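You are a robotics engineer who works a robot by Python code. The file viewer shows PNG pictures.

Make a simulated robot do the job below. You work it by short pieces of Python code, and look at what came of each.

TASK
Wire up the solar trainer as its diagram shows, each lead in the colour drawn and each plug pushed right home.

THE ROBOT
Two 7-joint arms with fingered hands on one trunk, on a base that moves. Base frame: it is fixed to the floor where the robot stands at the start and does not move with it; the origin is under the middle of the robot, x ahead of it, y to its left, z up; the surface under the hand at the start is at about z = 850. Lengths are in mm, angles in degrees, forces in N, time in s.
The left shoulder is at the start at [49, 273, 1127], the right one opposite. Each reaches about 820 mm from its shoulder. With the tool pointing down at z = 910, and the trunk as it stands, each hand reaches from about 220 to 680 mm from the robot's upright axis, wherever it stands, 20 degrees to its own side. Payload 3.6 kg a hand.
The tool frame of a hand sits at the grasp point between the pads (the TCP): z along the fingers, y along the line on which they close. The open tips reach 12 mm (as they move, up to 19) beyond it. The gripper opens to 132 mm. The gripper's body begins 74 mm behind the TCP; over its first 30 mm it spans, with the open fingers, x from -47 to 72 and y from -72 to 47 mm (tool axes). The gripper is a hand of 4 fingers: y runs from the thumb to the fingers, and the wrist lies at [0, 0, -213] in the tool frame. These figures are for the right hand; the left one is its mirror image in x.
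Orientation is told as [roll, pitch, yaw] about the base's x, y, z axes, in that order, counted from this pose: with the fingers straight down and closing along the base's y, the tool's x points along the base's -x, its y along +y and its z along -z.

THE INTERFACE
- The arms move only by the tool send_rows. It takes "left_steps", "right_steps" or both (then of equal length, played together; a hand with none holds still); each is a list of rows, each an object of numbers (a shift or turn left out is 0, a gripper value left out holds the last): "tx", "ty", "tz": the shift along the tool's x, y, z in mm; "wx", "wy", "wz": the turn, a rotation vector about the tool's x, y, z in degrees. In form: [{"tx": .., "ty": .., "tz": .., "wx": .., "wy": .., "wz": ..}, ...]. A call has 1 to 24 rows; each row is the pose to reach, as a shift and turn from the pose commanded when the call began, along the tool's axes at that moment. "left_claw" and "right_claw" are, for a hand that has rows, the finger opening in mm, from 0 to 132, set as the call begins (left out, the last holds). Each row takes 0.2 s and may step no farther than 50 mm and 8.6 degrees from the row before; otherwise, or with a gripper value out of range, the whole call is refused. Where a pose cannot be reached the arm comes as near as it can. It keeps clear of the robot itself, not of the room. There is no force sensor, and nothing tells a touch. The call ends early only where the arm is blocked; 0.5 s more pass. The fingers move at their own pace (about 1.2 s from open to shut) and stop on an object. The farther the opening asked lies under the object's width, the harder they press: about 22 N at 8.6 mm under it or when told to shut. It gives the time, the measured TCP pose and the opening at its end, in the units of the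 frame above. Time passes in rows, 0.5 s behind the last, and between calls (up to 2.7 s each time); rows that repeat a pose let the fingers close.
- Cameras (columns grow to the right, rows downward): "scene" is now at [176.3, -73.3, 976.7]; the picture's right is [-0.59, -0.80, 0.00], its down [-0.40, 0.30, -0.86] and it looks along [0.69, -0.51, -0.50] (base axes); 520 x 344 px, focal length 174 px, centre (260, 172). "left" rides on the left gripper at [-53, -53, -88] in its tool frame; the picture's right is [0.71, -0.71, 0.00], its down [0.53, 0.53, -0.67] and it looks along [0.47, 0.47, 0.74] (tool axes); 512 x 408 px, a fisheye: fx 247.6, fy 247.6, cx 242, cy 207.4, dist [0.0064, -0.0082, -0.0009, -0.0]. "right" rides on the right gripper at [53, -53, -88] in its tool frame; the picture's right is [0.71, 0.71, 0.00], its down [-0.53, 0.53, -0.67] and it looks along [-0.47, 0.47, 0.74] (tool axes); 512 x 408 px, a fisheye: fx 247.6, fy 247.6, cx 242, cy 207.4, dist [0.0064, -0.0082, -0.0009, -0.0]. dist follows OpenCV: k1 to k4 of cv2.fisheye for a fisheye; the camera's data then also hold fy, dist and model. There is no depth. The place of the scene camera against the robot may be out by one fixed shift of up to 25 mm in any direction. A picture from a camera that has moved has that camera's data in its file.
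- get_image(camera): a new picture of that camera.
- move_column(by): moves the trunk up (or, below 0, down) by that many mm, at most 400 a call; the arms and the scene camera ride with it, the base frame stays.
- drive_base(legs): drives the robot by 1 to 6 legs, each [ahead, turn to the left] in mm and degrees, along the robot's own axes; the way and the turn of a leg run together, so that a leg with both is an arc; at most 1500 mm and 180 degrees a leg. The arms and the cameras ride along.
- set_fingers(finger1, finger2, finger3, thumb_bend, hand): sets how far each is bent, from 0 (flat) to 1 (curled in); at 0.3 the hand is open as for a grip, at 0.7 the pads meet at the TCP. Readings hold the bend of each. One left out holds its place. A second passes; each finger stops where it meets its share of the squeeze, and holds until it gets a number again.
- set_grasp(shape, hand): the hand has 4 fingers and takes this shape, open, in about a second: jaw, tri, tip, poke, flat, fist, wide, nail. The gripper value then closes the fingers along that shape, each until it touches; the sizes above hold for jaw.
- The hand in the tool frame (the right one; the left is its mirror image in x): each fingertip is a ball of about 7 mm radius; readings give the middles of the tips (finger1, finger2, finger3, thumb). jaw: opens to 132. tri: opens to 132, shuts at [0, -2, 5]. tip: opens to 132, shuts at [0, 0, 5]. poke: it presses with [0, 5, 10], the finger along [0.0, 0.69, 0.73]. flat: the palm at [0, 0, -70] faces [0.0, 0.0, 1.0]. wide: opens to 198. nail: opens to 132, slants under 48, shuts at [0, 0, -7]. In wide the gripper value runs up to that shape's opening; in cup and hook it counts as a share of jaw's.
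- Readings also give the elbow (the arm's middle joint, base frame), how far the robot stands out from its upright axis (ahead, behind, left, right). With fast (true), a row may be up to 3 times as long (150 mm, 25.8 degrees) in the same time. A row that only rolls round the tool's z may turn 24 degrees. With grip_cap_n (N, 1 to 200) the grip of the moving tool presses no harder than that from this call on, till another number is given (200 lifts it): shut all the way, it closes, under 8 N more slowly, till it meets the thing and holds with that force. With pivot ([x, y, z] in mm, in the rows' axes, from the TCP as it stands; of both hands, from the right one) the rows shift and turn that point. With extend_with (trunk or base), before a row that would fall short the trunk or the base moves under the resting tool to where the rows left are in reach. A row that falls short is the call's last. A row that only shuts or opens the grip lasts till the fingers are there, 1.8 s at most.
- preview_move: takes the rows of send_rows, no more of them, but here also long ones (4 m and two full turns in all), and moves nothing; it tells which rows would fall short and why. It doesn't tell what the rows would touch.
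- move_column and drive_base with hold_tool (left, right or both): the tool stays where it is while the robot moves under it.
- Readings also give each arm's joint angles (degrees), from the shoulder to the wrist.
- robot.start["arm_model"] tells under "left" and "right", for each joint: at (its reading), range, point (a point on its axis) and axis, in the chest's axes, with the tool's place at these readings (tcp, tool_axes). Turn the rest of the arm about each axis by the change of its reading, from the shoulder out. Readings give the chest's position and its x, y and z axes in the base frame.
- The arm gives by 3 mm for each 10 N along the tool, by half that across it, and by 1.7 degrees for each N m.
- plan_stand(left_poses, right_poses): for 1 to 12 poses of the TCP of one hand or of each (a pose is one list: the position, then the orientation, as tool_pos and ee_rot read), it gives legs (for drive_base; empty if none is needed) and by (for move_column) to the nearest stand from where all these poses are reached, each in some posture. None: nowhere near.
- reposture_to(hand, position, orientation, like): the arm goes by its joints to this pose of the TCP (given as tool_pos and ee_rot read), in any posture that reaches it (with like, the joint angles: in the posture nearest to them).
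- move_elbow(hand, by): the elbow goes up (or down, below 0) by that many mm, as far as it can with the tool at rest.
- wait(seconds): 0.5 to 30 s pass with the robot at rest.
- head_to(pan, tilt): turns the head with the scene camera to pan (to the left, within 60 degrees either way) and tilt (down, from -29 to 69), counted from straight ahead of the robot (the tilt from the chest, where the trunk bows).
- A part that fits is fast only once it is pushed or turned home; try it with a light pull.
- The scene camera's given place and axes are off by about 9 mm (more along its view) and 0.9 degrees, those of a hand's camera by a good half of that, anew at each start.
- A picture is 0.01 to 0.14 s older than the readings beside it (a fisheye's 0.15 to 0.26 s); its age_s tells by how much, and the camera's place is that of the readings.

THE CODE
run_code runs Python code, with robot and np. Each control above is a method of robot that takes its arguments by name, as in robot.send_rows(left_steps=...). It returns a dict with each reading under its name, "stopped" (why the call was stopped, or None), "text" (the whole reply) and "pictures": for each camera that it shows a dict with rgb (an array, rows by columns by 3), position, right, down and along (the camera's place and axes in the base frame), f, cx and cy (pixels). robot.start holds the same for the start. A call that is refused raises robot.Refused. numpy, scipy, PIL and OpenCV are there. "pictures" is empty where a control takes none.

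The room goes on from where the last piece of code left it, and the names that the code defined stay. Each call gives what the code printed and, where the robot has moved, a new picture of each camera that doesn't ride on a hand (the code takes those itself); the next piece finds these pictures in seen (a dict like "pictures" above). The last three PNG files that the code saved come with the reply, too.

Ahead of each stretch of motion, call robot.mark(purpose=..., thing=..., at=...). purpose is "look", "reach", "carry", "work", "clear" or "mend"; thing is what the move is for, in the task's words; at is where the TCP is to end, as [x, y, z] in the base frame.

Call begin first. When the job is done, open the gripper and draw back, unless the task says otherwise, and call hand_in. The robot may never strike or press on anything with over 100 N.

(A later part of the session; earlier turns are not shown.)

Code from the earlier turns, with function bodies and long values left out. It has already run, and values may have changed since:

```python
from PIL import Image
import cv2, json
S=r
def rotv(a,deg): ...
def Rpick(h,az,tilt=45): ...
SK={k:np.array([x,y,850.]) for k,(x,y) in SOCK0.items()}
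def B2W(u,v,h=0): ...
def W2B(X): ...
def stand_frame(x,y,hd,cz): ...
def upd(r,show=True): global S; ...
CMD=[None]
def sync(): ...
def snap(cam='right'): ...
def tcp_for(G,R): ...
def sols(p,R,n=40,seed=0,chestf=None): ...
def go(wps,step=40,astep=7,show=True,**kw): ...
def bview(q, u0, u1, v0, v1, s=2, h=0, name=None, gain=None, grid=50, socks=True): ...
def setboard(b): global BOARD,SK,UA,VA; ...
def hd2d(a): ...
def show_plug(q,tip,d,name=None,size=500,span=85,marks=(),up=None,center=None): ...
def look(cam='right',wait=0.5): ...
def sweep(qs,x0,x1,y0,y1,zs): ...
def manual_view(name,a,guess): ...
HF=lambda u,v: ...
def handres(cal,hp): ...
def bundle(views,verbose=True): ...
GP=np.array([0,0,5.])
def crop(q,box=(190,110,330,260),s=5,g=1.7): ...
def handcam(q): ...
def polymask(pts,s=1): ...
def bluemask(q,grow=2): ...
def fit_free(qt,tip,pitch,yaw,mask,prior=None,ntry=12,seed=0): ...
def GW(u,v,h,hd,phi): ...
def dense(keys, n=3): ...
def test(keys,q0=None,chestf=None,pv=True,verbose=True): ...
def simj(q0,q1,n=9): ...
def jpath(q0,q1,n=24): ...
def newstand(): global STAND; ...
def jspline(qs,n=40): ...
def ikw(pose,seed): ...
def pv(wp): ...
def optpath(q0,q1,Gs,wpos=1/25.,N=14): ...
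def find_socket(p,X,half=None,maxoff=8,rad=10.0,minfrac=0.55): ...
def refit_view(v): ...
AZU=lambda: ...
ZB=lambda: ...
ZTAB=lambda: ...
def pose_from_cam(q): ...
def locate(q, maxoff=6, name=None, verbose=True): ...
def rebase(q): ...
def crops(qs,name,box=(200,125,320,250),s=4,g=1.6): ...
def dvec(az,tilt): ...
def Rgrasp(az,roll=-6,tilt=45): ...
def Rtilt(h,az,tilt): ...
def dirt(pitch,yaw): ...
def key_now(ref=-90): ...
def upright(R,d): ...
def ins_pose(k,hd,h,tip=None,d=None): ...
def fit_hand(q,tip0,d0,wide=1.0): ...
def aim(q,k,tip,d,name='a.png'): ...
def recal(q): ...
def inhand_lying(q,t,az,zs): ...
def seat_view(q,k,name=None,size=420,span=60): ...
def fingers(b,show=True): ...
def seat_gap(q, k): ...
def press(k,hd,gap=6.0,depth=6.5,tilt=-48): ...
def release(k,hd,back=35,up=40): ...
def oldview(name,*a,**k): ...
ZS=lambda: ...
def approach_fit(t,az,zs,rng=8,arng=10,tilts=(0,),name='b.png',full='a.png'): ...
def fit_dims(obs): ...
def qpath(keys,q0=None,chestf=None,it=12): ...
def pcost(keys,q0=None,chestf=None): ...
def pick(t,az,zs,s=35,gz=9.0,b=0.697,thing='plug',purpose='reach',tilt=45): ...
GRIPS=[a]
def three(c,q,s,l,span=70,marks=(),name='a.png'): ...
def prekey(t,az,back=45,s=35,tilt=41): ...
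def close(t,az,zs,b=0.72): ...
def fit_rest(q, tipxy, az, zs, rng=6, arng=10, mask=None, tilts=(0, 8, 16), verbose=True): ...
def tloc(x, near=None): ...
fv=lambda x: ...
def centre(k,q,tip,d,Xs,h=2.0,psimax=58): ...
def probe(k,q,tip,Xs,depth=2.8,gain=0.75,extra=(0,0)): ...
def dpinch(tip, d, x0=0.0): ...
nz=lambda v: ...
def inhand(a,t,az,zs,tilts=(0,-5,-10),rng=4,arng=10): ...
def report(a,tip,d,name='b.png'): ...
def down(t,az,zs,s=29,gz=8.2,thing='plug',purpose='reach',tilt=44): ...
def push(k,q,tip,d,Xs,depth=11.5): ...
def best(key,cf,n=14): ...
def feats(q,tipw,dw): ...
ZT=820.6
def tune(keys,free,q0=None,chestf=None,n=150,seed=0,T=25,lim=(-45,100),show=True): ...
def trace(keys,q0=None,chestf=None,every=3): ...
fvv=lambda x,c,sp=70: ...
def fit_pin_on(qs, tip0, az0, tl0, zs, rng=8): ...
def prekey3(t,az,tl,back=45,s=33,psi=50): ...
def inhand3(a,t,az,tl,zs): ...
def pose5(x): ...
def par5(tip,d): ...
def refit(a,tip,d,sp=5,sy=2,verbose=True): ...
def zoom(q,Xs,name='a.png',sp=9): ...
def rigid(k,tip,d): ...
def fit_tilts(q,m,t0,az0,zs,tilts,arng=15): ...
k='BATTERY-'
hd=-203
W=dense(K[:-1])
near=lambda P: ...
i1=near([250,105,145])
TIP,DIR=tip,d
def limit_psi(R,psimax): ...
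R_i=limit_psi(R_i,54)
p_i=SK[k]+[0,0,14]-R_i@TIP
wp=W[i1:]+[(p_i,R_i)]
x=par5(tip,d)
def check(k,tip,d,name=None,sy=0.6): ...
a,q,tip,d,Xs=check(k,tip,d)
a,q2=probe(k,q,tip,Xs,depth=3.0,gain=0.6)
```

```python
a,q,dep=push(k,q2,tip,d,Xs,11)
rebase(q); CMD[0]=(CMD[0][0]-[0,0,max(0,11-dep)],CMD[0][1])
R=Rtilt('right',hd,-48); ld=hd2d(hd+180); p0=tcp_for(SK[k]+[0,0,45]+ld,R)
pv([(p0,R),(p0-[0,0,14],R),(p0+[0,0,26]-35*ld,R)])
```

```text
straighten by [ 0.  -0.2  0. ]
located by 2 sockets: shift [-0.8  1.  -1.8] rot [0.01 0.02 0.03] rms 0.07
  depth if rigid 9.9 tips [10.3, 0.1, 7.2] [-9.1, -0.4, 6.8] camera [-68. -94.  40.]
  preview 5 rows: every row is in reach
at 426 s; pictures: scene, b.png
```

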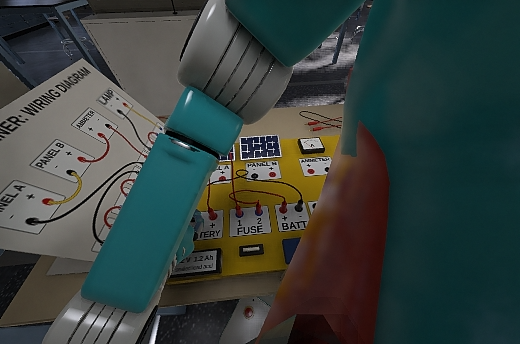

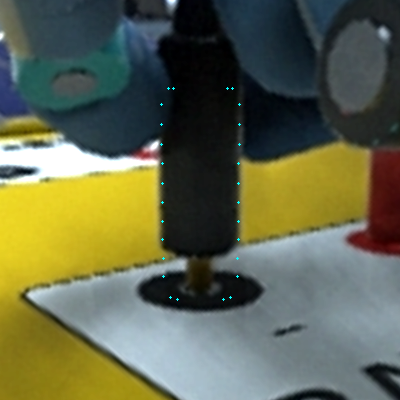

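```python
q=press(k,hd,gap=6.8)
seat_view(q,k,'b.png',size=500);
```

```text
tips [18.4, -0.5, 6.1] [-18.3, 0.0, 5.2]
  tips [7.3, 0.2, 4.1] [-7.5, 0.3, 5.0]
located by 2 sockets: shift [-0.4  0.4 -1.3] rot [-0.   -0.03  0.02] rms 0.04
  give [-1.   1.1  5.1] tips [7.3, 0.2, 4.1] [-6.0, -0.4, 4.1]
at 431 s; pictures: scene, b.png
```

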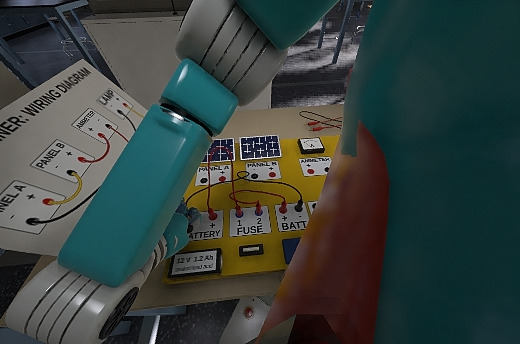

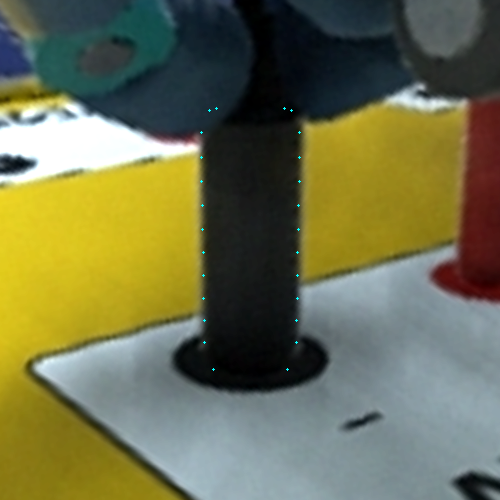

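```python
q=release(k,hd)
seat_view(q,k,'b.png',size=400)
t=B2W(581,170,-24.2); az=AZU()+171; DZ=95
k0=tuple(key_now(-180)); kp=prekey(t,az,45,s=30,tilt=44); k1=(kp[0],kp[1],kp[2]+DZ,kp[3],kp[4]); print(np.round(k0),np.round(k1))
keys=[k0,(15,-15,140,-185,82),(130,50,175,-140,65),(330,110,170,-70,50),(520,145,140,10,30),k1]
K=tune(keys,{(i,c):18 for i in (1,2,3,4) for c in (3,4)},n=250,T=40); trace(K); pv(dense(K))
```

```text
located by 2 sockets: shift [ 0.4  1.3 -0.4] rot [0.08 0.04 0.01] rms 0.08
[  -3.  -32.   71. -203.   93.] [642. 160. 106.  66.   1.]
cost 346.2 -> 144.9 in 166
[[  -3.  -32.   71. -203.   93.]
 [  15.  -15.  140. -184.   75.]
 [ 130.   50.  175. -113.   13.]
 [ 330.  110.  170.  -72.   59.]
 [ 520.  145.  140.  -26.   29.]
 [ 642.  160.  106.   66.    1.]]
[  1. -31.  98.] [  56.   10.  -98.   92.   38. -112.  160.] 0.0
[ 17. -16. 146.] [  60.   27.  -94.  117.   41. -103.  150.] 0.0
[ 36.  -1. 160.] [ 62.  43. -91. 125.  50. -83. 128.] 0.0
[ 57.  14. 170.] [ 65.  52. -90. 121.  73. -70.  95.] 0.0
[ 81.  29. 176.] [ 67.  52. -91. 111.  93. -75.  65.] 0.0
[112.  44. 179.] [ 68.  50. -94. 108.  97. -84.  48.] 0.0
[155.  61. 179.] [ 69.  56. -99. 120.  87. -82.  42.] 0.0
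[224.  82. 178.] [  68.   80. -112.  142.   56.  -63.   35.] 0.0
[302. 103. 176.] [  75.  108. -139.  141.   40.  -28.    2.] 0.0
[376. 120. 171.] [  56.  117. -126.  135.   63.  -20.  -45.] 0.0
[457. 135. 158.] [  45.  118. -127.  134.   24.  -24.  -32.] 0.0
[518. 143. 145.] [  32.  112. -131.  131.  -25.  -36.   -5.] 0.0
[558. 148. 136.] [  12.  105. -124.  123.  -52.  -50.    2.] 0.0
[594. 152. 128.] [  -4.   98. -117.  108.  -72.  -63.    3.] 0.0
[623. 156. 120.] [ -15.   90. -112.   89.  -88.  -73.    4.] 0.0
[641. 159. 113.] [ -21.   82. -109.   66. -103.  -82.    5.] 0.0
[645. 160. 110.] [ -22.   77. -107.   51. -113.  -88.    6.] 0.0
  preview 50 rows: right hand would fall short: row 13, 18, 19, 20, 21, 22, 23, 24 (row 13: joint 3, 4 at its end (1 is at the shoulder); short by 79.0 mm and 23.0 degrees; another posture of the arm reaches the last pose; with extend_with the robot looks for a place from which
at 434 s; pictures: scene, b.png
```

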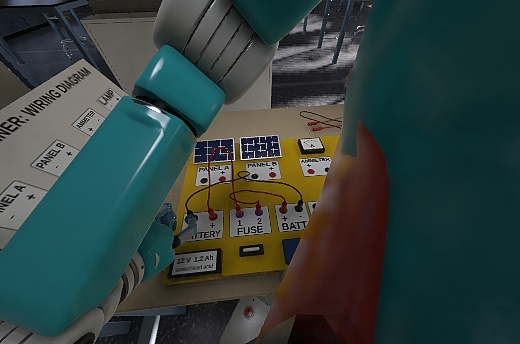

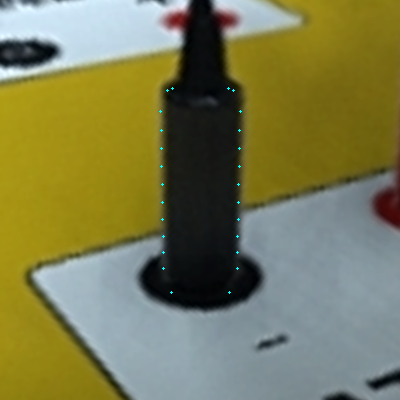

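```python
keys=[k0,(15,-10,140,-185,80),(130,90,165,-140,45),(300,175,135,-90,25),(480,190,130,-20,25),(590,175,120,35,12),k1]
fr={(i,c):16 for i in (1,2,3,4,5) for c in (3,4)}; fr.update({(i,1):20 for i in (2,3,4)})
K=tune(keys,fr,n=300,T=50); trace(K); pv(dense(K))
```

```text
cost 65.9 -> 57.0 in 299
[[  -3.  -32.   71. -203.   93.]
 [  15.  -10.  140. -180.   51.]
 [ 130.   88.  165. -132.   44.]
 [ 300.  166.  135.  -88.   28.]
 [ 480.  193.  130.  -29.   16.]
 [ 590.  175.  120.   31.    2.]
 [ 642.  160.  106.   66.    1.]]
[ -3. -35.  88.] [  54.   10.  -95.   90.   38. -110.  160.] 0.0
[  4. -25. 123.] [ 55.  28. -86. 110.  45. -96. 147.] 0.0
[ 16.  -9. 146.] [ 55.  40. -82. 117.  54. -85. 129.] 0.0
[ 55.  28. 161.] [ 57.  53. -84. 124.  59. -77. 106.] 0.0
[116.  78. 170.] [ 57.  68. -88. 130.  63. -68.  76.] 0.0
[184. 119. 162.] [ 56.  79. -94. 129.  67. -63.  45.] 0.0
[264. 155. 144.] [  54.   86. -100.  128.   64.  -63.   19.] 0.0
[336. 173. 138.] [  50.   92. -106.  131.   50.  -63.    4.] 0.0
[403. 184. 137.] [  41.   99. -110.  134.   28.  -61.   -7.] 0.0
[462. 190. 135.] [  27.  104. -112.  133.   -1.  -56.  -11.] 0.0
[509. 189. 133.] [  12.  103. -112.  127.  -33.  -58.   -7.] 0.0
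[548. 182. 129.] [  -2.   98. -112.  115.  -60.  -66.   -2.] 0.0
[583. 175. 125.] [ -12.   92. -110.   97.  -81.  -74.    1.] 0.0
[616. 168. 119.] [ -18.   86. -109.   76.  -99.  -80.    4.] 0.0
[645. 160. 110.] [ -22.   77. -107.   51. -113.  -88.    6.] 0.0
[645. 160. 110.] [ -22.   77. -107.   51. -113.  -88.    6.] 0.0
  preview 45 rows: right hand would fall short: row 17 (row 17: joint 1, 7 at its end (1 is at the shoulder); short by 12.0 mm and 134.0 degrees; another posture of the arm reaches the last pose; with extend_with the robot looks for a place from which the rows are in reach)
at 434 s; pictures: scene
```

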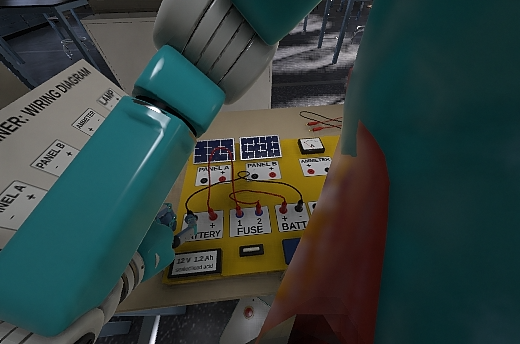

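```python
W=dense(K); i1=near([330,172,138])
robot.mark(purpose="reach",thing="plug of the yellow lead",at=list(GW(*kp)[0].round()))
fingers(0.65,False)
go(W[:i1],step=42,astep=8)
if pv(W[i1:]):
    go(W[i1:],step=42,astep=8)
    a=look(); q=locate(a); PILE2=q
    bview(q,520,860,-60,320,s=2.2,h=-26,socks=False,name='a.png'); Image.fromarray(np.clip(a['rgb']*1.3,0,255).astype(np.uint8)).save('b.png')
```

```text
t 440.0 stop None pos [376.1, -349.1, 990.3] [-19.2, -0.4, 12.4] q [45.4, 93.0, -101.2, 132.2, 49.1, -64.3, 3.5] elb [392.2, -472.2, 1409.3] chest [-63.4, -89.6, 1388.2] [-60.2, -92.3, 39.6]
  meas-cmd [-1.7  0.3  1.5] [ 0.4 -0.3 -0.1]
  preview 23 rows: every row is in reach
t 444.3 stop None pos [283.4, -646.6, 960.0] [-44.2, 0.1, 156.1] q [-16.1, 75.1, -121.1, 51.0, -104.2, -92.4, 4.3] elb [266.3, -564.2, 1298.6] chest [-63.0, -89.6, 1390.6] [-60.2, -92.3, 39.6]
  meas-cmd [-3.7 -1.2 -0.2] [ 0.1 -0.2 -0.3]
located by 10 sockets: shift [-0.1 -0.4  0.5] rot [-0.01 -0.05 -0.04] rms 0.03
at 445 s; pictures: scene, a.png, b.png
```

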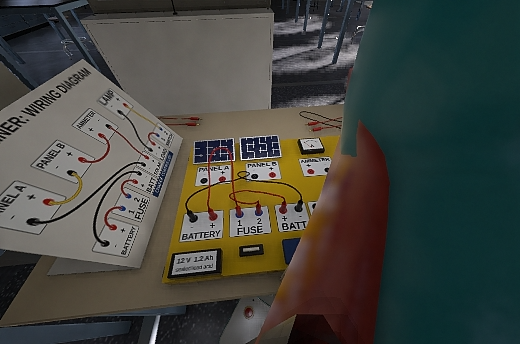

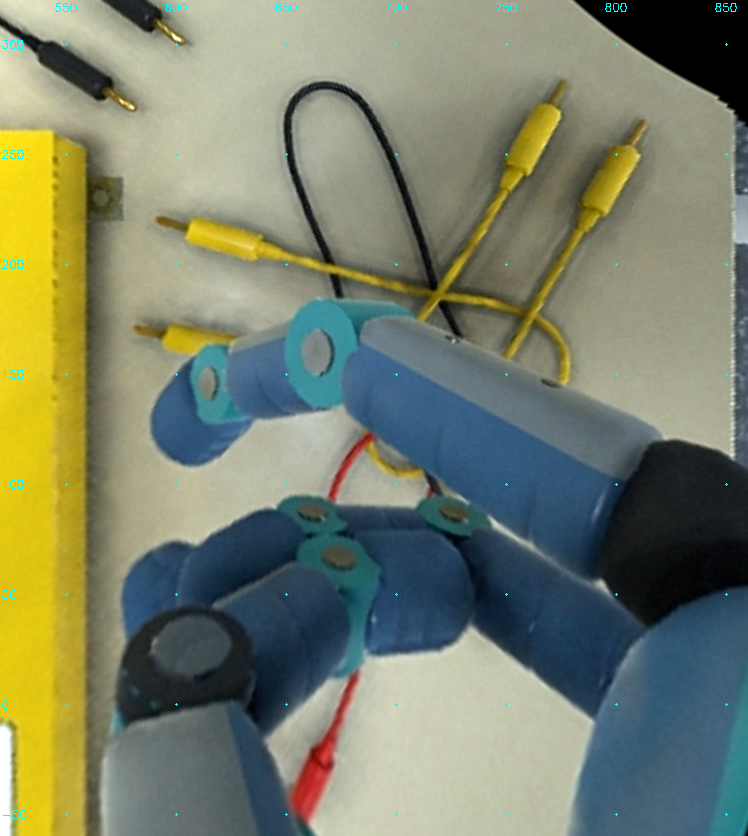

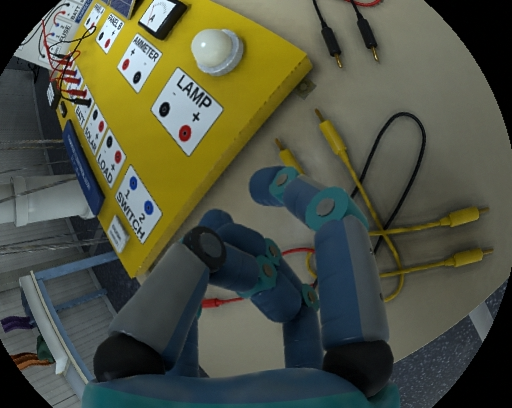

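```python
f,t,az,tl=fit_rest(q,t,az,ZT,rng=4,arng=5,mask=bluemask(a),tilts=(0,)); print(W2B(t).round(1),az-AZU())
r=upd(robot.move_column(by=-DZ)); sync(); print(np.round(key_now(60),1))
def approach_fit(t,az,zs,rng=6,arng=10,tilts=(0,),name='b.png'):
    a=look(); q=locate(a); rebase(q)
    f,t2,az2,tl=fit_rest(q,t,az,zs,rng=rng,arng=arng,mask=bluemask(a),tilts=tilts); print('plug tip',W2B(t2).round(1),'heading',round(az2-AZU(),1),'tilt',tl)
    im=show_plug(q,t2,dvec(az2,tl),size=408)
    g=min(2.0,235/max(np.percentile(a['rgb'].max(2),97),1))
    Image.fromarray(np.hstack([im,np.clip(a['rgb']*float(g),0,255).astype(np.uint8)])).save(name); return t2,az2,tl
t,az,tl=approach_fit(t,az,ZT,rng=4,arng=5,tilts=(0,8))
```

```text
fit by tilt [(0, 50.3)]
[581.1 171.1 -24.2] 168.66188759108718
t 446.6 stop None pos [283.0, -645.0, 865.3] [-44.1, 0.1, 155.9] q [-25.7, 77.7, -100.3, 51.9, -116.1, -86.4, 6.3] elb [251.7, -574.6, 1220.4] chest [-63.9, -89.0, 1292.7] [-60.2, -92.3, 39.6]
[642.1 156.3  11.2  65.9   0.9]
located by 6 sockets: shift [ 1.6 -0.1  1.2] rot [ 0.08 -0.05  0.02] rms 0.05
  fit by tilt [(0, 54.2), (8, 54.6)]
plug tip [581.7 170.4 -26.5] heading 170.2 tilt 8
at 447 s; pictures: scene, b.png
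```

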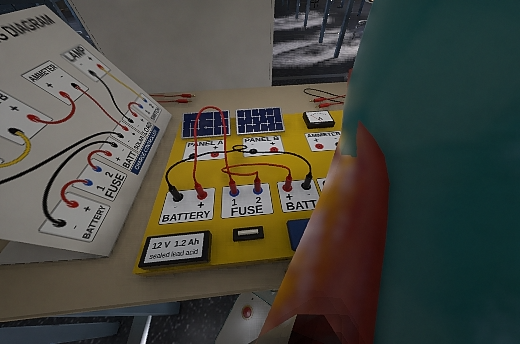

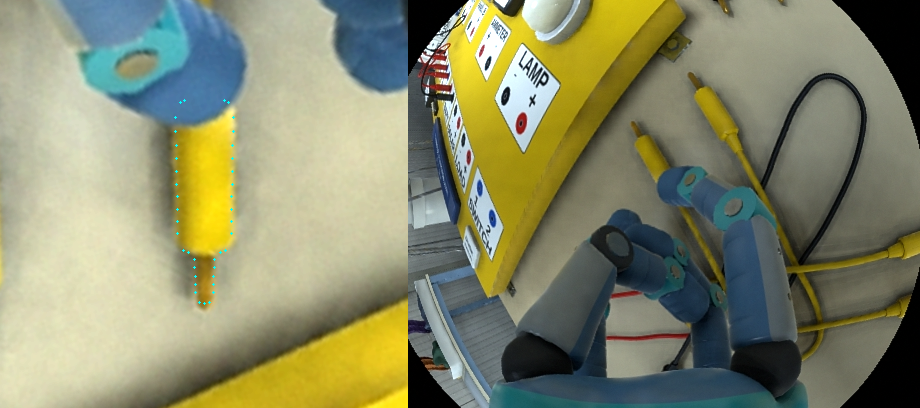

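```python
a=snap('right'); q=locate(a,verbose=False); f,t,az,tl=fit_rest(q,t,az,ZT,rng=2,arng=5,mask=bluemask(a),tilts=(0,)); print(W2B(t).round(1),az-AZU())
def inhand(a,t,az,zs,tilts=(0,-5,-10),rng=4,arng=10):
    q=locate(recal(a),verbose=False)
    f,t2,az2,tl=fit_rest(q,t,az,zs,rng=rng,arng=arng,mask=bluemask(a),tilts=tilts); pos,R=pose_from_cam(q)
    tip,d=R.T@(t2-pos),R.T@dvec(az2,tl); print('  tip in tool',tip.round(1),'dir',d.round(3),'G over surface',round((pos+R@GP)[2]-zs,1),'tilt',tl,'give',(pos-CMD[0][0]).round(1))
    report(a,tip,d); return tip,d,q
a,tip,d,q=down(t,az,ZT,s=31,gz=7.8,thing='plug of the yellow lead')
```

```text
fit by tilt [(0, 53.7)]
[581.8 171.3 -24.2] 166.7700556704039
  fit by tilt [(0, 47.6), (-5, 49.9), (-10, 48.6)]
  tip in tool [  1.  -23.7  26.2] dir [ 0.009 -0.777  0.629] G over surface 8.5 tilt -5 give [ 0.1 -0.1  0.7]
  along 31.8 offset x 0.7 dpinch 3.0 psi 51.0 tips [15.9, -0.1, 5.5] [-14.8, 0.8, 5.1] half 15.35
at 449 s; pictures: scene, b.png
```

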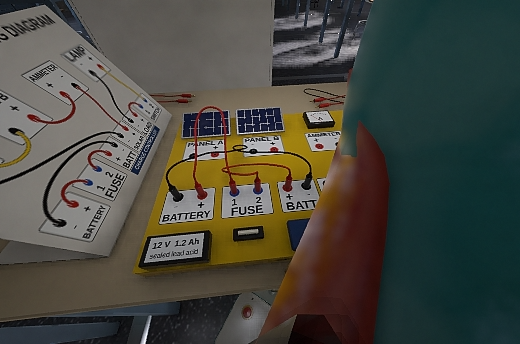

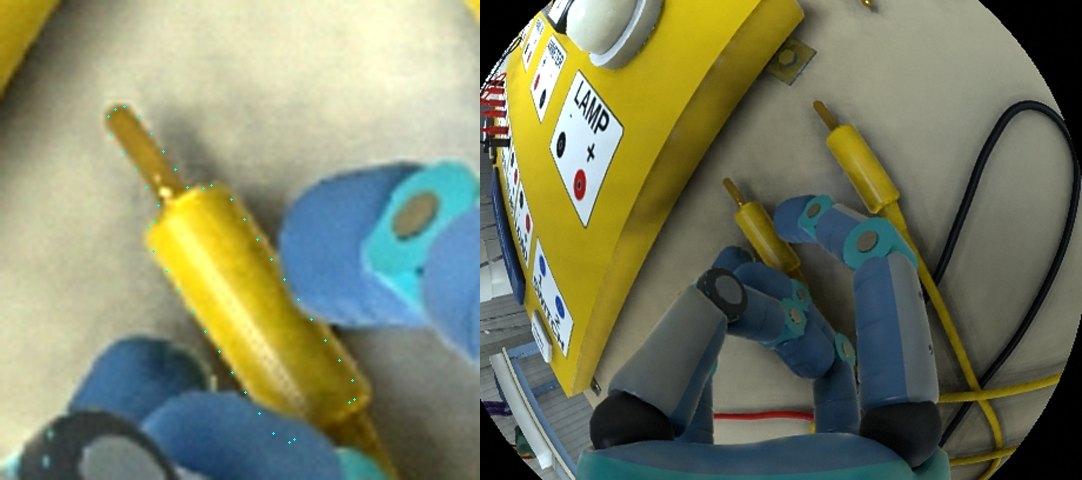

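```python
fingers(0.697); a=look(); TIP,DIR,q=inhand(a,t,az,ZT); GRIPS.append(a); rebase(q)
k='A+'; hd=-115; k0=key_now(60); print(np.round(k0))
cf=stand_frame(-60.2,-92.3,39.6,1392); k1=(k0[0],k0[1],k0[2]+100,k0[3],k0[4])
keys=[k1,(600,175,170,40,5),(540,185,215,-5,10),(430,185,215,-55,15),(290,165,205,-90,25),(150,125,185,-105,50),(70,112,150,hd,85),(63,110,60,hd,95),(63,110,25,hd,96)]
fr={(i,c):14 for i in (1,2,3,4,5) for c in (3,4)}; fr.update({(i,1):12 for i in (3,4)})
K=tune(keys,fr,chestf=cf,n=300,T=45); trace(K,None,cf)
```

```text
tips [12.1, 0.2, 6.2] [-10.8, 0.5, 6.4]
  fit by tilt [(0, 46.5), (-5, 48.3), (-10, 44.1)]
  tip in tool [ -1.5 -23.3  26.9] dir [-0.037 -0.775  0.631] G over surface 9.1 tilt -5 give [ 0.1 -0.5  1.3]
  along 31.9 offset x -0.3 dpinch 1.5 psi 51.0 tips [12.1, 0.2, 6.2] [-10.8, 0.5, 6.4] half 11.45
[612. 164. -21.  63.   1.]
cost 1543.2 -> 70.9 in 299
[[ 612.  164.   79.   63.    1.]
 [ 600.  175.  170.   20.  -22.]
 [ 540.  185.  215.  -78.  -15.]
 [ 430.  210.  215.  -77.   -2.]
 [ 290.  172.  205.  -92.   24.]
 [ 150.  125.  185. -100.   53.]
 [  70.  112.  150. -115.   85.]
 [  63.  110.   60. -115.   95.]
 [  63.  110.   25. -115.   96.]]
[615. 165.  99.] [ -25.   77.  -97.   59. -111.  -84.    6.] 0.0
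[610. 169. 143.] [-33.  79. -89.  70. -98. -93.   6.] 0.0
[603. 171. 172.] [-38.  82. -84.  88. -84. -97.   2.] 0.0
[594. 173. 187.] [-39.  86. -79. 109. -64. -98.  -3.] 0.0
[584. 174. 200.] [ -36.   90.  -71.  127.  -35. -102.   -6.] 0.0
[572. 176. 210.] [ -30.   92.  -59.  135.   -0. -105.   -3.] 0.0
[554. 180. 216.] [ -24.   94.  -50.  135.   26. -105.    0.] 0.0
[517. 188. 218.] [ -18.   95.  -46.  136.   36. -104.   -1.] 0.0
[394. 205. 218.] [  -1.   90.  -41.  135.   52. -104.   -8.] 0.0
[299. 175. 211.] [  9.  85. -37. 133.  66. -97.   2.] 0.0
[198. 140. 199.] [ 13.  76. -37. 133.  65. -86.  11.] 0.0
[125. 120. 183.] [  8.  69. -34. 133.  52. -72.  19.] 0.0
[ 79. 113. 163.] [ -3.  58. -32. 131.  28. -57.  29.] 0.0
[ 67. 109.  68.] [-12.  44. -35. 110.   8. -26.  26.] 0.0
[ 67. 109.  28.] [-12.  40. -36. 101.   6. -18.  24.] 0.0
at 451 s; pictures: scene, b.png
```

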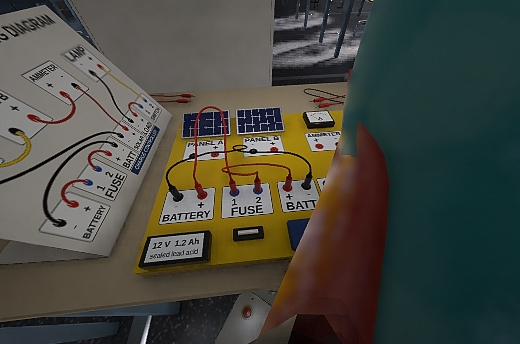

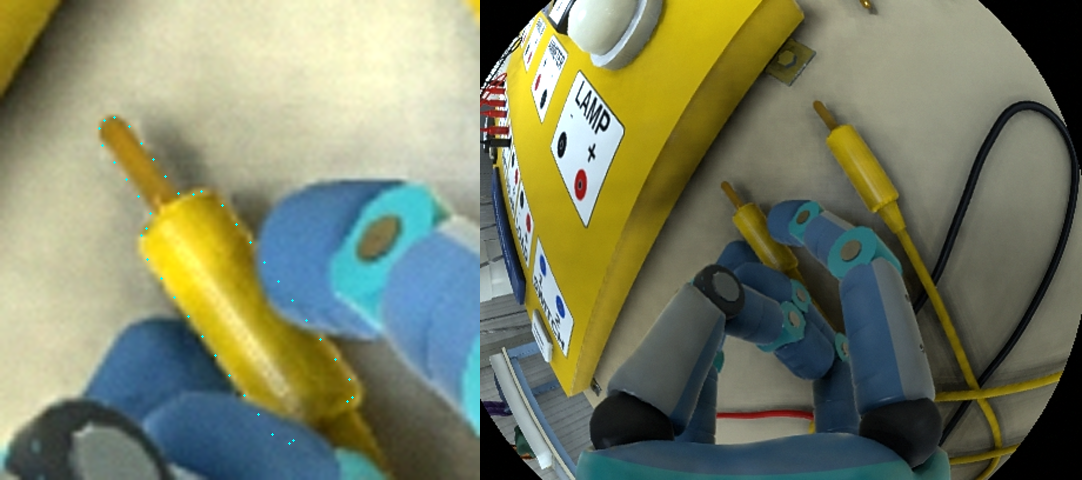

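```python
keys=[k1,(570,160,160,55,0),(450,125,195,40,0),(330,105,200,10,5),(220,115,190,-45,30),(130,118,175,-95,58),(70,112,145,hd,88),(63,110,60,hd,95),(63,110,25,hd,96)]
fr={(i,c):16 for i in (1,2,3,4,5) for c in (3,4)}; fr.update({(i,1):10 for i in (2,3,4)}); fr.update({(3,2):12,(2,2):10})
K=tune(keys,fr,chestf=cf,n=400,T=55); trace(K,None,cf)
```

```text
cost 598.0 -> 140.2 in 399
[[ 612.  164.   79.   63.    1.]
 [ 570.  160.  160.   39.   15.]
 [ 450.  108.  210.   34.   -3.]
 [ 330.  124.  163.    8.  -23.]
 [ 220.  187.  190.   -1.   -7.]
 [ 130.  118.  175.  -71.   64.]
 [  70.  112.  145. -115.   88.]
 [  63.  110.   60. -115.   95.]
 [  63.  110.   25. -115.   96.]]
[612. 163. 107.] [ -21.   88.  -99.   77. -109.  -69.    1.] 0.0
[570. 158. 166.] [-20. 106. -98. 107. -96. -57.  -4.] 0.0
[466. 108. 212.] [-21. 106. -99. 130. -87. -74. -25.] 0.0
[387. 110. 185.] [-18.  85. -92. 132. -74. -92. -40.] 0.0
[300. 134. 170.] [-13.  68. -75. 134. -56. -99. -57.] 0.0
[213. 183. 193.] [ -9.  61. -42. 142. -15. -98. -79.] 0.0
[186. 174. 193.] [  -0.   51.  -31.  138.    9. -110.  -80.] 0.0
[168. 157. 191.] [   9.   54.  -30.  133.   37. -110.  -61.] 0.0
[155. 138. 188.] [   8.   56.  -24.  129.   54. -101.  -48.] 0.0
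[142. 123. 183.] [  2.  57. -19. 127.  62. -88. -38.] 0.0
[121. 117. 177.] [ -6.  52. -12. 127.  60. -77. -28.] 0.0
[ 94. 114. 168.] [-13.  41. -10. 130.  43. -69.  -9.] 0.0
[ 73. 111. 148.] [-18.  30. -12. 127.  28. -57.  -4.] 0.0
[ 67. 109.  28.] [-18.  27. -21. 100.  33. -24. -17.] 0.0
[ 67. 109.  28.] [-18.  27. -21. 100.  33. -24. -17.] 0.0
at 451 s; pictures: none, as the robot has not moved
```

```python
robot.mark(purpose="carry",thing="yellow lead to panel A plus",at=list(GW(63,110,45,hd,95)[0].round()))
r=upd(robot.move_column(by=100)); sync()
a=look(); q=locate(a); rebase(q); tip,d=refit(a,TIP,DIR,sy=1); report(a,tip,d); GRIPS.append(a)
l=locate(snap('left')); bview(l,400,760,-40,260,s=2,h=-20,name='a.png',socks=False)
pe=GW(68,112,140,hd,92)
for so in sols(*pe,n=30):
    if so[0][5]<0: print(so)
```

```text
t 452.8 stop None pos [297.9, -618.1, 929.1] [-44.1, 0.0, 152.7] q [-27.5, 76.3, -88.4, 55.3, -120.7, -76.7, 7.9] elb [244.2, -575.3, 1314.0] chest [-63.1, -90.6, 1392.8] [-60.2, -92.3, 39.6]
located by 10 sockets: shift [0.5 0.5 0.7] rot [ 0.04 -0.03  0.01] rms 0.03
  refit along,delta,x,psi,yaw [31.9  3.4  0.2 59.5 -1.8] tip [ -0.8 -25.8  24.1] score 25.9
  along 31.9 offset x 0.2 dpinch 3.9 psi 60.0 tips [13.0, 0.0, 7.0] [-11.3, -0.4, 7.1] half 12.15
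located by 9 sockets: shift [ 0.1 -0.7  0.2] rot [0.03 0.05 0.1 ] rms 0.05
(array([-21.,  -2.,   9., 125.,  32., -68., -41.]), array([  60., -341., 1092.]))
(array([-22.,  12.,  -0., 125.,  33., -60., -27.]), array([  98., -403., 1101.]))
(array([-22.,  13.,  -1., 125.,  33., -60., -26.]), array([ 101., -407., 1102.]))
(array([-21.,  28., -10., 125.,  30., -51.,  -9.]), array([ 154., -457., 1126.]))
(array([ -2.,  63., -45., 126.,   4., -37.,  50.]), array([ 316., -493., 1235.]))
(array([ 21.,  73., -74., 127., -14., -39.,  82.]), array([ 382., -457., 1292.]))
(array([ 25.,  73., -79., 127., -16., -40.,  85.]), array([ 390., -450., 1299.]))
(array([ 28.,  74., -83., 127., -18., -40.,  88.]), array([ 396., -444., 1305.]))
at 453 s; pictures: scene, b.png, a.png
```

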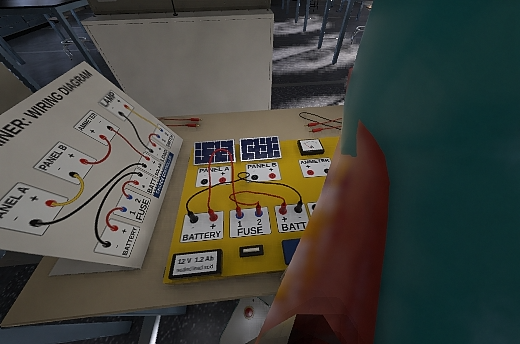

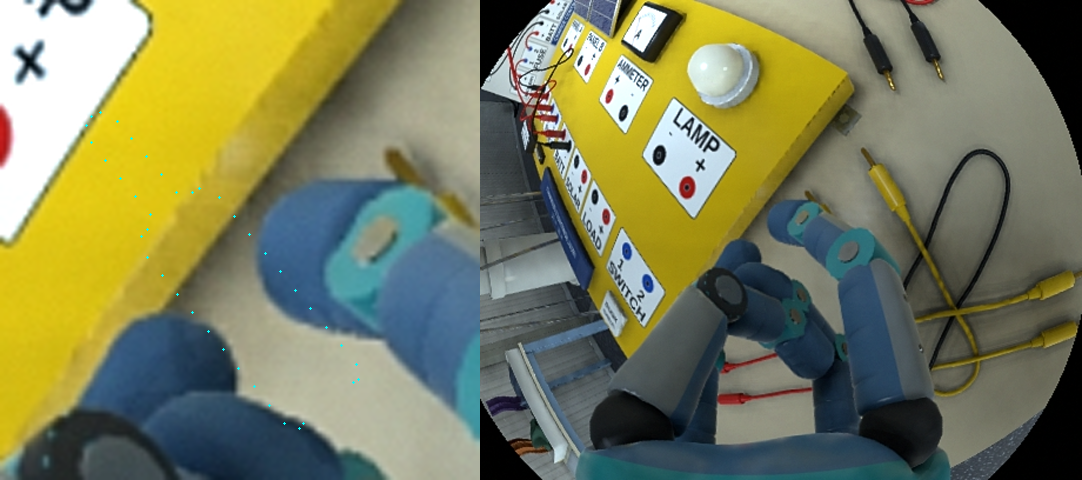

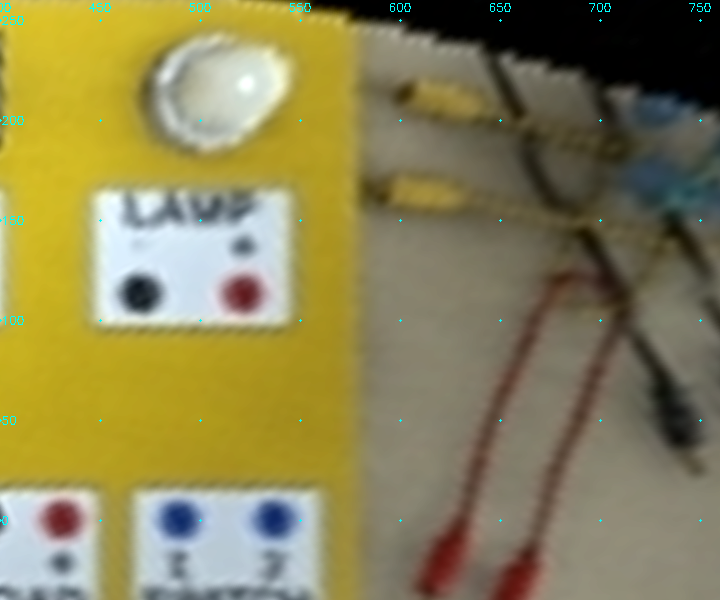

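```python
robot.mark(purpose="mend",thing="plug of the yellow lead",at=list(GW(*k0)[0].round()))
fingers(0.65)
r=upd(robot.move_column(by=-86)); sync()
a=look(); q=locate(a); rebase(q)
f,t,az,tl=fit_rest(q,t,az,ZT,rng=4,arng=10,mask=bluemask(a),tilts=(0,)); print(W2B(t).round(1),az-AZU(),np.round(key_now(60),1))
pos,R=CMD[0]; report(a,R.T@(t-pos),R.T@hd2d(az))
```

```text
tips [14.5, -0.2, 6.5] [-15.6, -0.5, 4.8]
t 455.8 stop None pos [296.4, -619.8, 845.8] [-44.1, 0.1, 152.7] q [-29.9, 75.9, -83.5, 54.7, -123.5, -75.7, 8.9] elb [242.4, -579.8, 1232.9] chest [-63.9, -88.1, 1309.1] [-60.2, -92.3, 39.6]
located by 6 sockets: shift [ 1.2  0.2 -0.2] rot [ 0.04 -0.01 -0.01] rms 0.04
  fit by tilt [(0, 54.6)]
[579.5 169.9 -24.2] 168.1503502789875 [612.6 164.7  -8.   62.6   0.9]
  along 33.5 offset x -1.7 dpinch 12.6 psi 46.0 tips [14.5, -0.2, 6.5] [-15.6, -0.5, 4.8] half 15.05
at 456 s; pictures: scene, b.png
```

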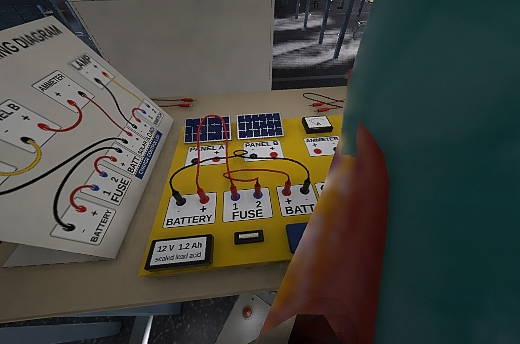

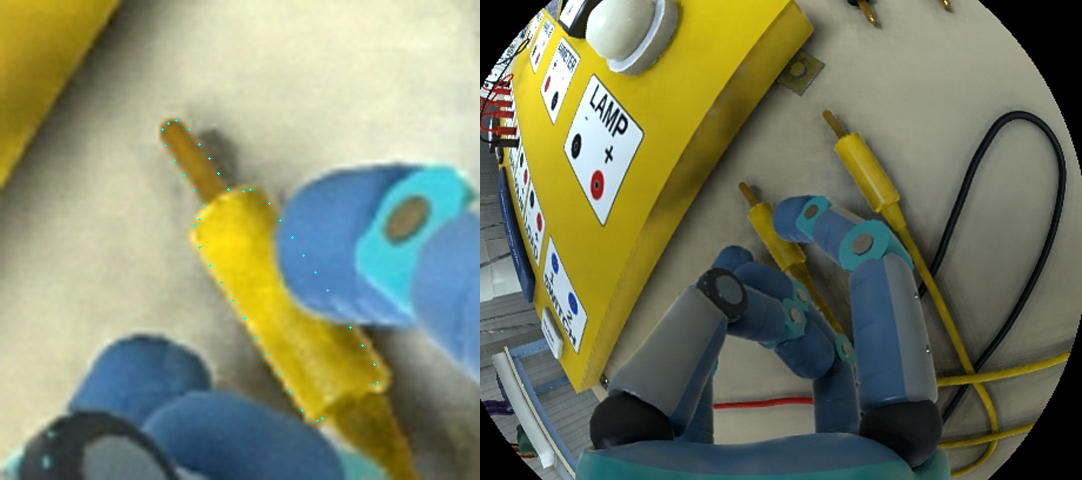

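```python
def crop_grip(a):
    im=a['rgb'][125:245,180:300]; g=min(3.5,235/max(np.percentile(im.max(2),90),1))
    return cv2.resize(np.clip(im*float(g),0,255).astype(np.uint8),None,fx=4,fy=4,interpolation=cv2.INTER_CUBIC)
R=Rpick('right',az,44); G=t-31*hd2d(az); G[2]=ZT+8.6
go([(tcp_for(G,R),R)],step=8,show=False)
a0=look(); tip,d,q=inhand(a0,t,az,ZT)
fingers(0.697); a1=look(); TIP,DIR,q=inhand(a1,t,az,ZT)
Image.fromarray(np.hstack([crop_grip(a0),crop_grip(a1)])).save('a.png')
```

```text
fit by tilt [(0, 47.9), (-5, 50.4), (-10, 48.0)]
  tip in tool [  0.  -22.7  25.8] dir [-0.035 -0.776  0.63 ] G over surface 8.9 tilt -5 give [-0.3 -0.   0.3]
  along 30.7 offset x 1.1 dpinch 4.0 psi 51.0 tips [14.5, -0.2, 6.5] [-15.6, -0.5, 4.8] half 15.05
  tips [10.8, -0.1, 7.1] [-10.6, -0.2, 6.7]
  fit by tilt [(0, 47.5), (-5, 47.3), (-10, 43.6)]
  tip in tool [ -3.2 -20.2  29.9] dir [-0.078 -0.715  0.694] G over surface 9.5 tilt 0 give [-0.5  0.4  0.9]
  along 31.9 offset x -0.7 dpinch 2.4 psi 46.0 tips [10.9, 0.4, 5.5] [-10.3, 0.3, 6.1] half 10.6
at 459 s; pictures: scene, b.png, a.png
```

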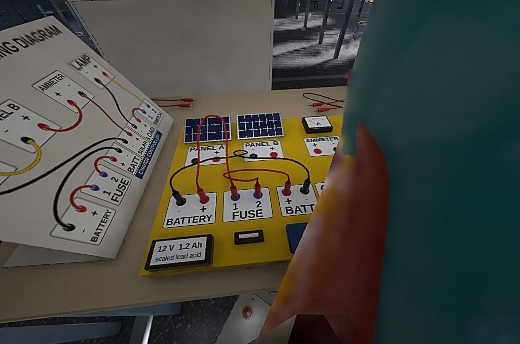

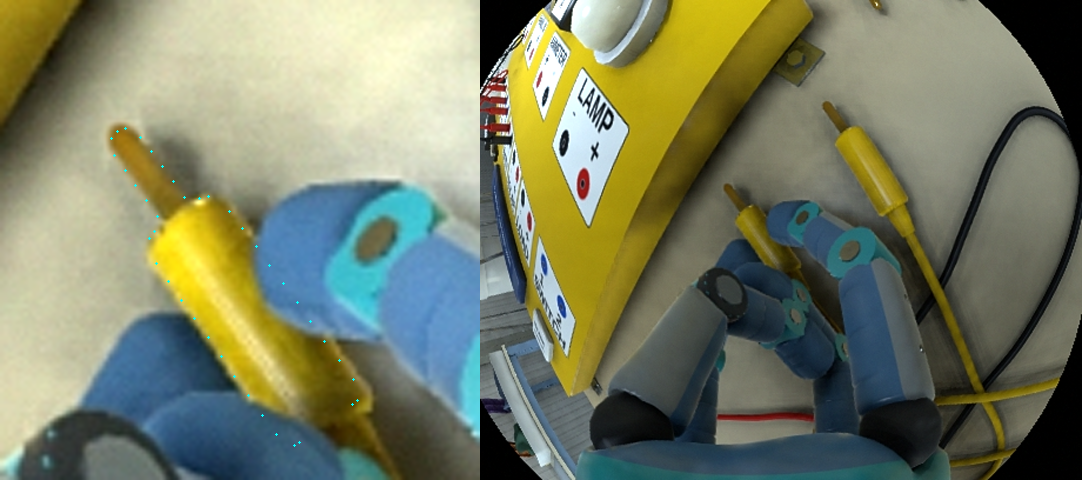

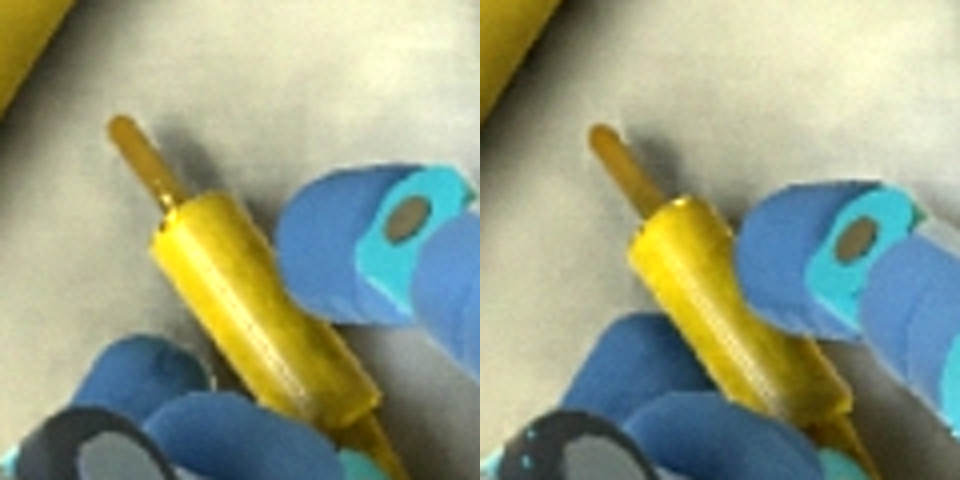

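```python
fingers(0.70); a1=look()
p_,R=CMD[0]; go([(p_+[0,0,5],R)],step=3,show=False); a2=look(); print(S['right_fingertips'][0],S['right_fingertips'][2])
Image.fromarray(np.hstack([crop_grip(a1),crop_grip(a2)])).save('a.png')
tip,d=refit(a2,TIP,DIR,sy=1); print(dpinch(tip,d))
```

```text
tips [10.2, -0.1, 6.8] [-10.1, 0.1, 6.8]
[10.2, -0.1, 6.8] [-10.1, 0.1, 6.8]
  refit along,delta,x,psi,yaw [31.5  3.9  0.1 48.6 -4.1] tip [ -2.2 -21.   28.7] score 46.8
4.138430031140135
at 463 s; pictures: scene, a.png
```

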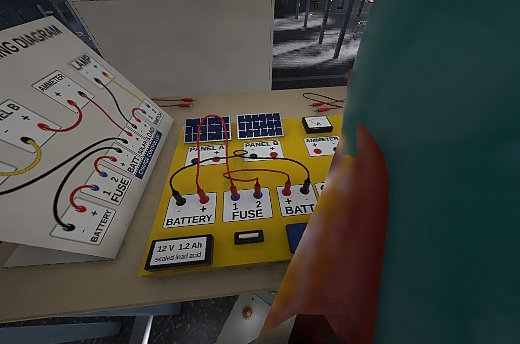

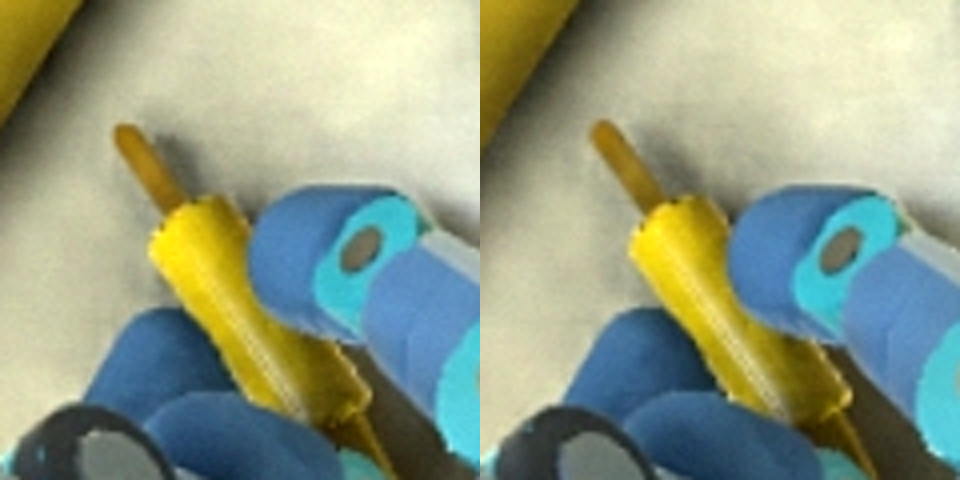

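```python
fingers(0.70); a3=look()
tip,d=refit(a3,tip,d,sy=1); print(dpinch(tip,d))
Image.fromarray(np.hstack([crop_grip(a2),crop_grip(a3)])).save('a.png')
```

```text
tips [9.6, 0.1, 5.9] [-11.5, 0.2, 6.8]
  refit along,delta,x,psi,yaw [31.2  3.4 -0.2 48.  -4.1] tip [ -2.4 -20.8  28.4] score 46.2
3.028196443029443
at 467 s; pictures: scene, a.png
```

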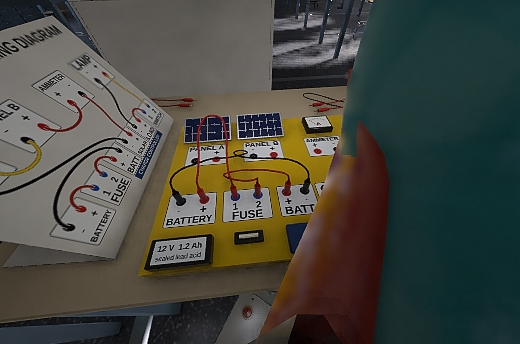

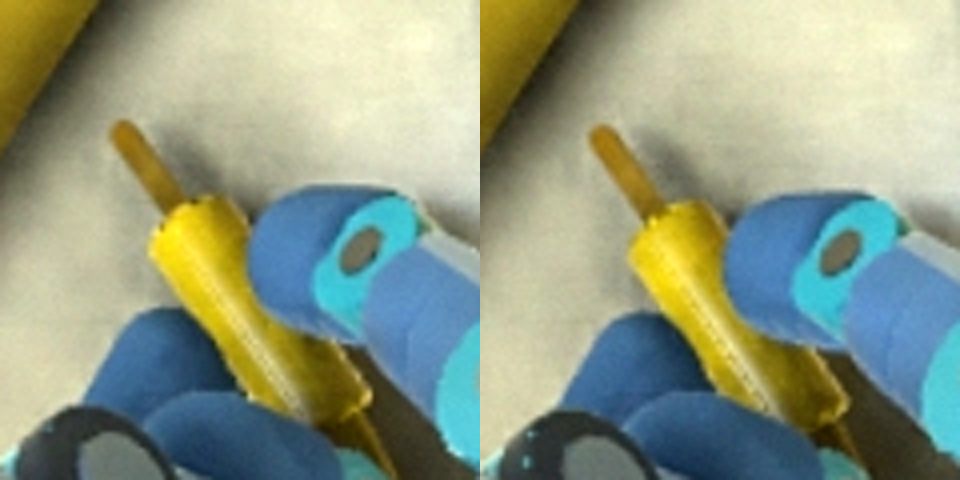

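```python
TIP,DIR=tip,d
robot.mark(purpose="carry",thing="yellow lead to panel A plus",at=list(GW(63,110,45,hd,95)[0].round()))
r=upd(robot.move_column(by=86)); sync()
a=look(); q=locate(a); rebase(q); tip,d=refit(a,TIP,DIR,sy=1); report(a,tip,d); GRIPS.append(a)
q0=np.array(S['right_joint angles']); pe=GW(70,112,150,hd,85); q1=ikw(pe,[10,68,-60,126,-5,-45,65]); print(q1.round())
Gs=[key_now(60)[:3],(570,160,160),(450,130,195),(330,120,190),(200,120,185),(70,112,150)]
QS=optpath(q0,q1,Gs,wpos=1/12.); W=jspline(QS,44); print(QS.round())
for w in W[::4]: R=w[1]; print(W2B(w[0]).round(),'pin',np.round([(R@DIR)@UA,(R@DIR)@VA,(R@DIR)[2]],2),'x up',R[2,0].round(2),'z',np.round([R[:,2]@UA,R[:,2]@VA,R[2,2]],2))
```

```text
t 469.0 stop None pos [295.3, -615.3, 921.5] [-44.0, 0.0, 153.2] q [-29.7, 74.9, -82.8, 53.8, -124.6, -74.9, 9.0] elb [236.8, -575.8, 1310.7] chest [-63.5, -89.3, 1393.7] [-60.2, -92.3, 39.6]
located by 10 sockets: shift [0.9 0.7 1.1] rot [ 0.06 -0.03  0.  ] rms 0.04
  refit along,delta,x,psi,yaw [32.   2.7 -0.1 46.9 -4.4] tip [ -2.6 -21.4  28.7] score 46.2
  along 32.0 offset x -0.1 dpinch 2.4 psi 47.0 tips [9.6, 0.1, 5.9] [-11.5, 0.2, 6.8] half 10.55
[ 17.  72. -62. 130.   8. -43.  61.]
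[[ -30.   75.  -83.   54. -125.  -75.    9.]
 [ -31.   83.  -83.   66. -122.  -77.   13.]
 [ -33.   90.  -84.   77. -119.  -78.   16.]
 [ -33.   95.  -84.   89. -115.  -78.   20.]
 [ -32.   98.  -83.  100. -111.  -77.   24.]
 [ -31.   99.  -82.  110. -106.  -75.   28.]
 [ -28.   99.  -81.  118. -100.  -72.   31.]
 [ -25.   98.  -79.  125.  -93.  -68.   35.]
 [ -21.   96.  -77.  131.  -84.  -64.   39.]
 [ -16.   94.  -75.  135.  -73.  -59.   43.]
 [ -10.   91.  -72.  138.  -61.  -55.   46.]
 [  -4.   87.  -69.  139.  -47.  -51.   50.]
 [   3.   83.  -67.  138.  -30.  -48.   54.]
 [  10.   77.  -64.  135.  -11.  -45.   58.]
 [  17.   72.  -62.  130.    8.  -43.   61.]]
[608. 164.  86.] pin [-0.98  0.17  0.06] x up -0.03 z [-0.69  0.15 -0.7 ]
[584. 165. 139.] pin [-0.94  0.32  0.12] x up -0.16 z [-0.73  0.18 -0.66]
[543. 155. 173.] pin [-0.85  0.51  0.14] x up -0.33 z [-0.75  0.23 -0.62]
[475. 139. 190.] pin [-0.68  0.72  0.14] x up -0.54 z [-0.78  0.3  -0.55]
[403. 126. 192.] pin [-0.47  0.88  0.04] x up -0.72 z [-0.77  0.37 -0.52]
[335. 122. 189.] pin [-0.28  0.95 -0.14] x up -0.82 z [-0.75  0.41 -0.53]
[273. 122. 186.] pin [-0.14  0.93 -0.35] x up -0.83 z [-0.73  0.4  -0.55]
[218. 123. 182.] pin [-0.05  0.83 -0.55] x up -0.76 z [-0.72  0.38 -0.58]
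[172. 123. 177.] pin [ 0.01  0.68 -0.73] x up -0.61 z [-0.71  0.33 -0.62]
[131. 119. 170.] pin [ 0.07  0.48 -0.88] x up -0.41 z [-0.69  0.26 -0.67]
[ 96. 116. 159.] pin [ 0.12  0.24 -0.96] x up -0.18 z [-0.66  0.18 -0.73]
at 470 s; pictures: scene, b.png
```

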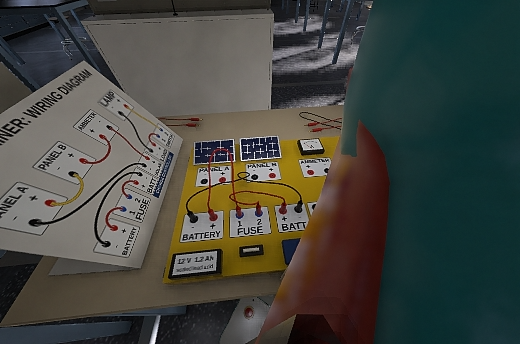

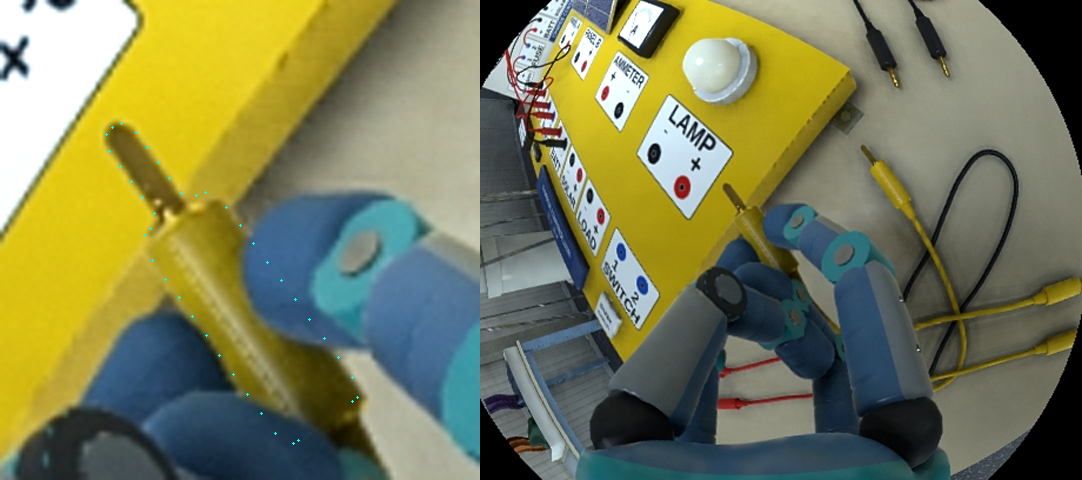

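```python
im0=bview(q,540,860,-20,320,s=1.5,h=-26,socks=False)
i1=near([490,142,188])
if pv(W[:24]):
    go(W[:i1],step=22,astep=7)
    a=look(); q=locate(a); tip,d=refit(a,tip,d,sy=1); report(a,tip,d); GRIPS.append(a); l=locate(snap('left'))
    Image.fromarray(np.hstack([im0,bview(l,440,860,-20,320,s=1.5,h=-26,socks=False)])).save('a.png')
```

```text
preview 16 rows: every row is in reach
t 472.1 stop None pos [307.2, -493.4, 1037.3] [-49.3, -28.6, 123.2] q [-33.9, 98.7, -80.7, 102.6, -110.2, -75.9, 24.4] elb [295.2, -563.0, 1427.7] chest [-63.7, -89.3, 1393.7] [-60.2, -92.3, 39.6]
  meas-cmd [-1.7  0.6 -0.5] [-0.5  0.2  0.4]
located by 7 sockets: shift [ 0.3 -0.1 -0.6] rot [0.04 0.03 0.01] rms 0.04
  refit along,delta,x,psi,yaw [30.4  2.3  0.1 54.7 -4. ] tip [ -2.  -23.4  24.4] score 51.9
  along 30.3 offset x 0.1 dpinch 2.6 psi 55.0 tips [9.6, 0.1, 5.9] [-10.0, -0.2, 6.0] half 9.8
located by 9 sockets: shift [ 0.  -0.6  0.3] rot [0.   0.09 0.11] rms 0.05
at 473 s; pictures: scene, b.png, a.png
```

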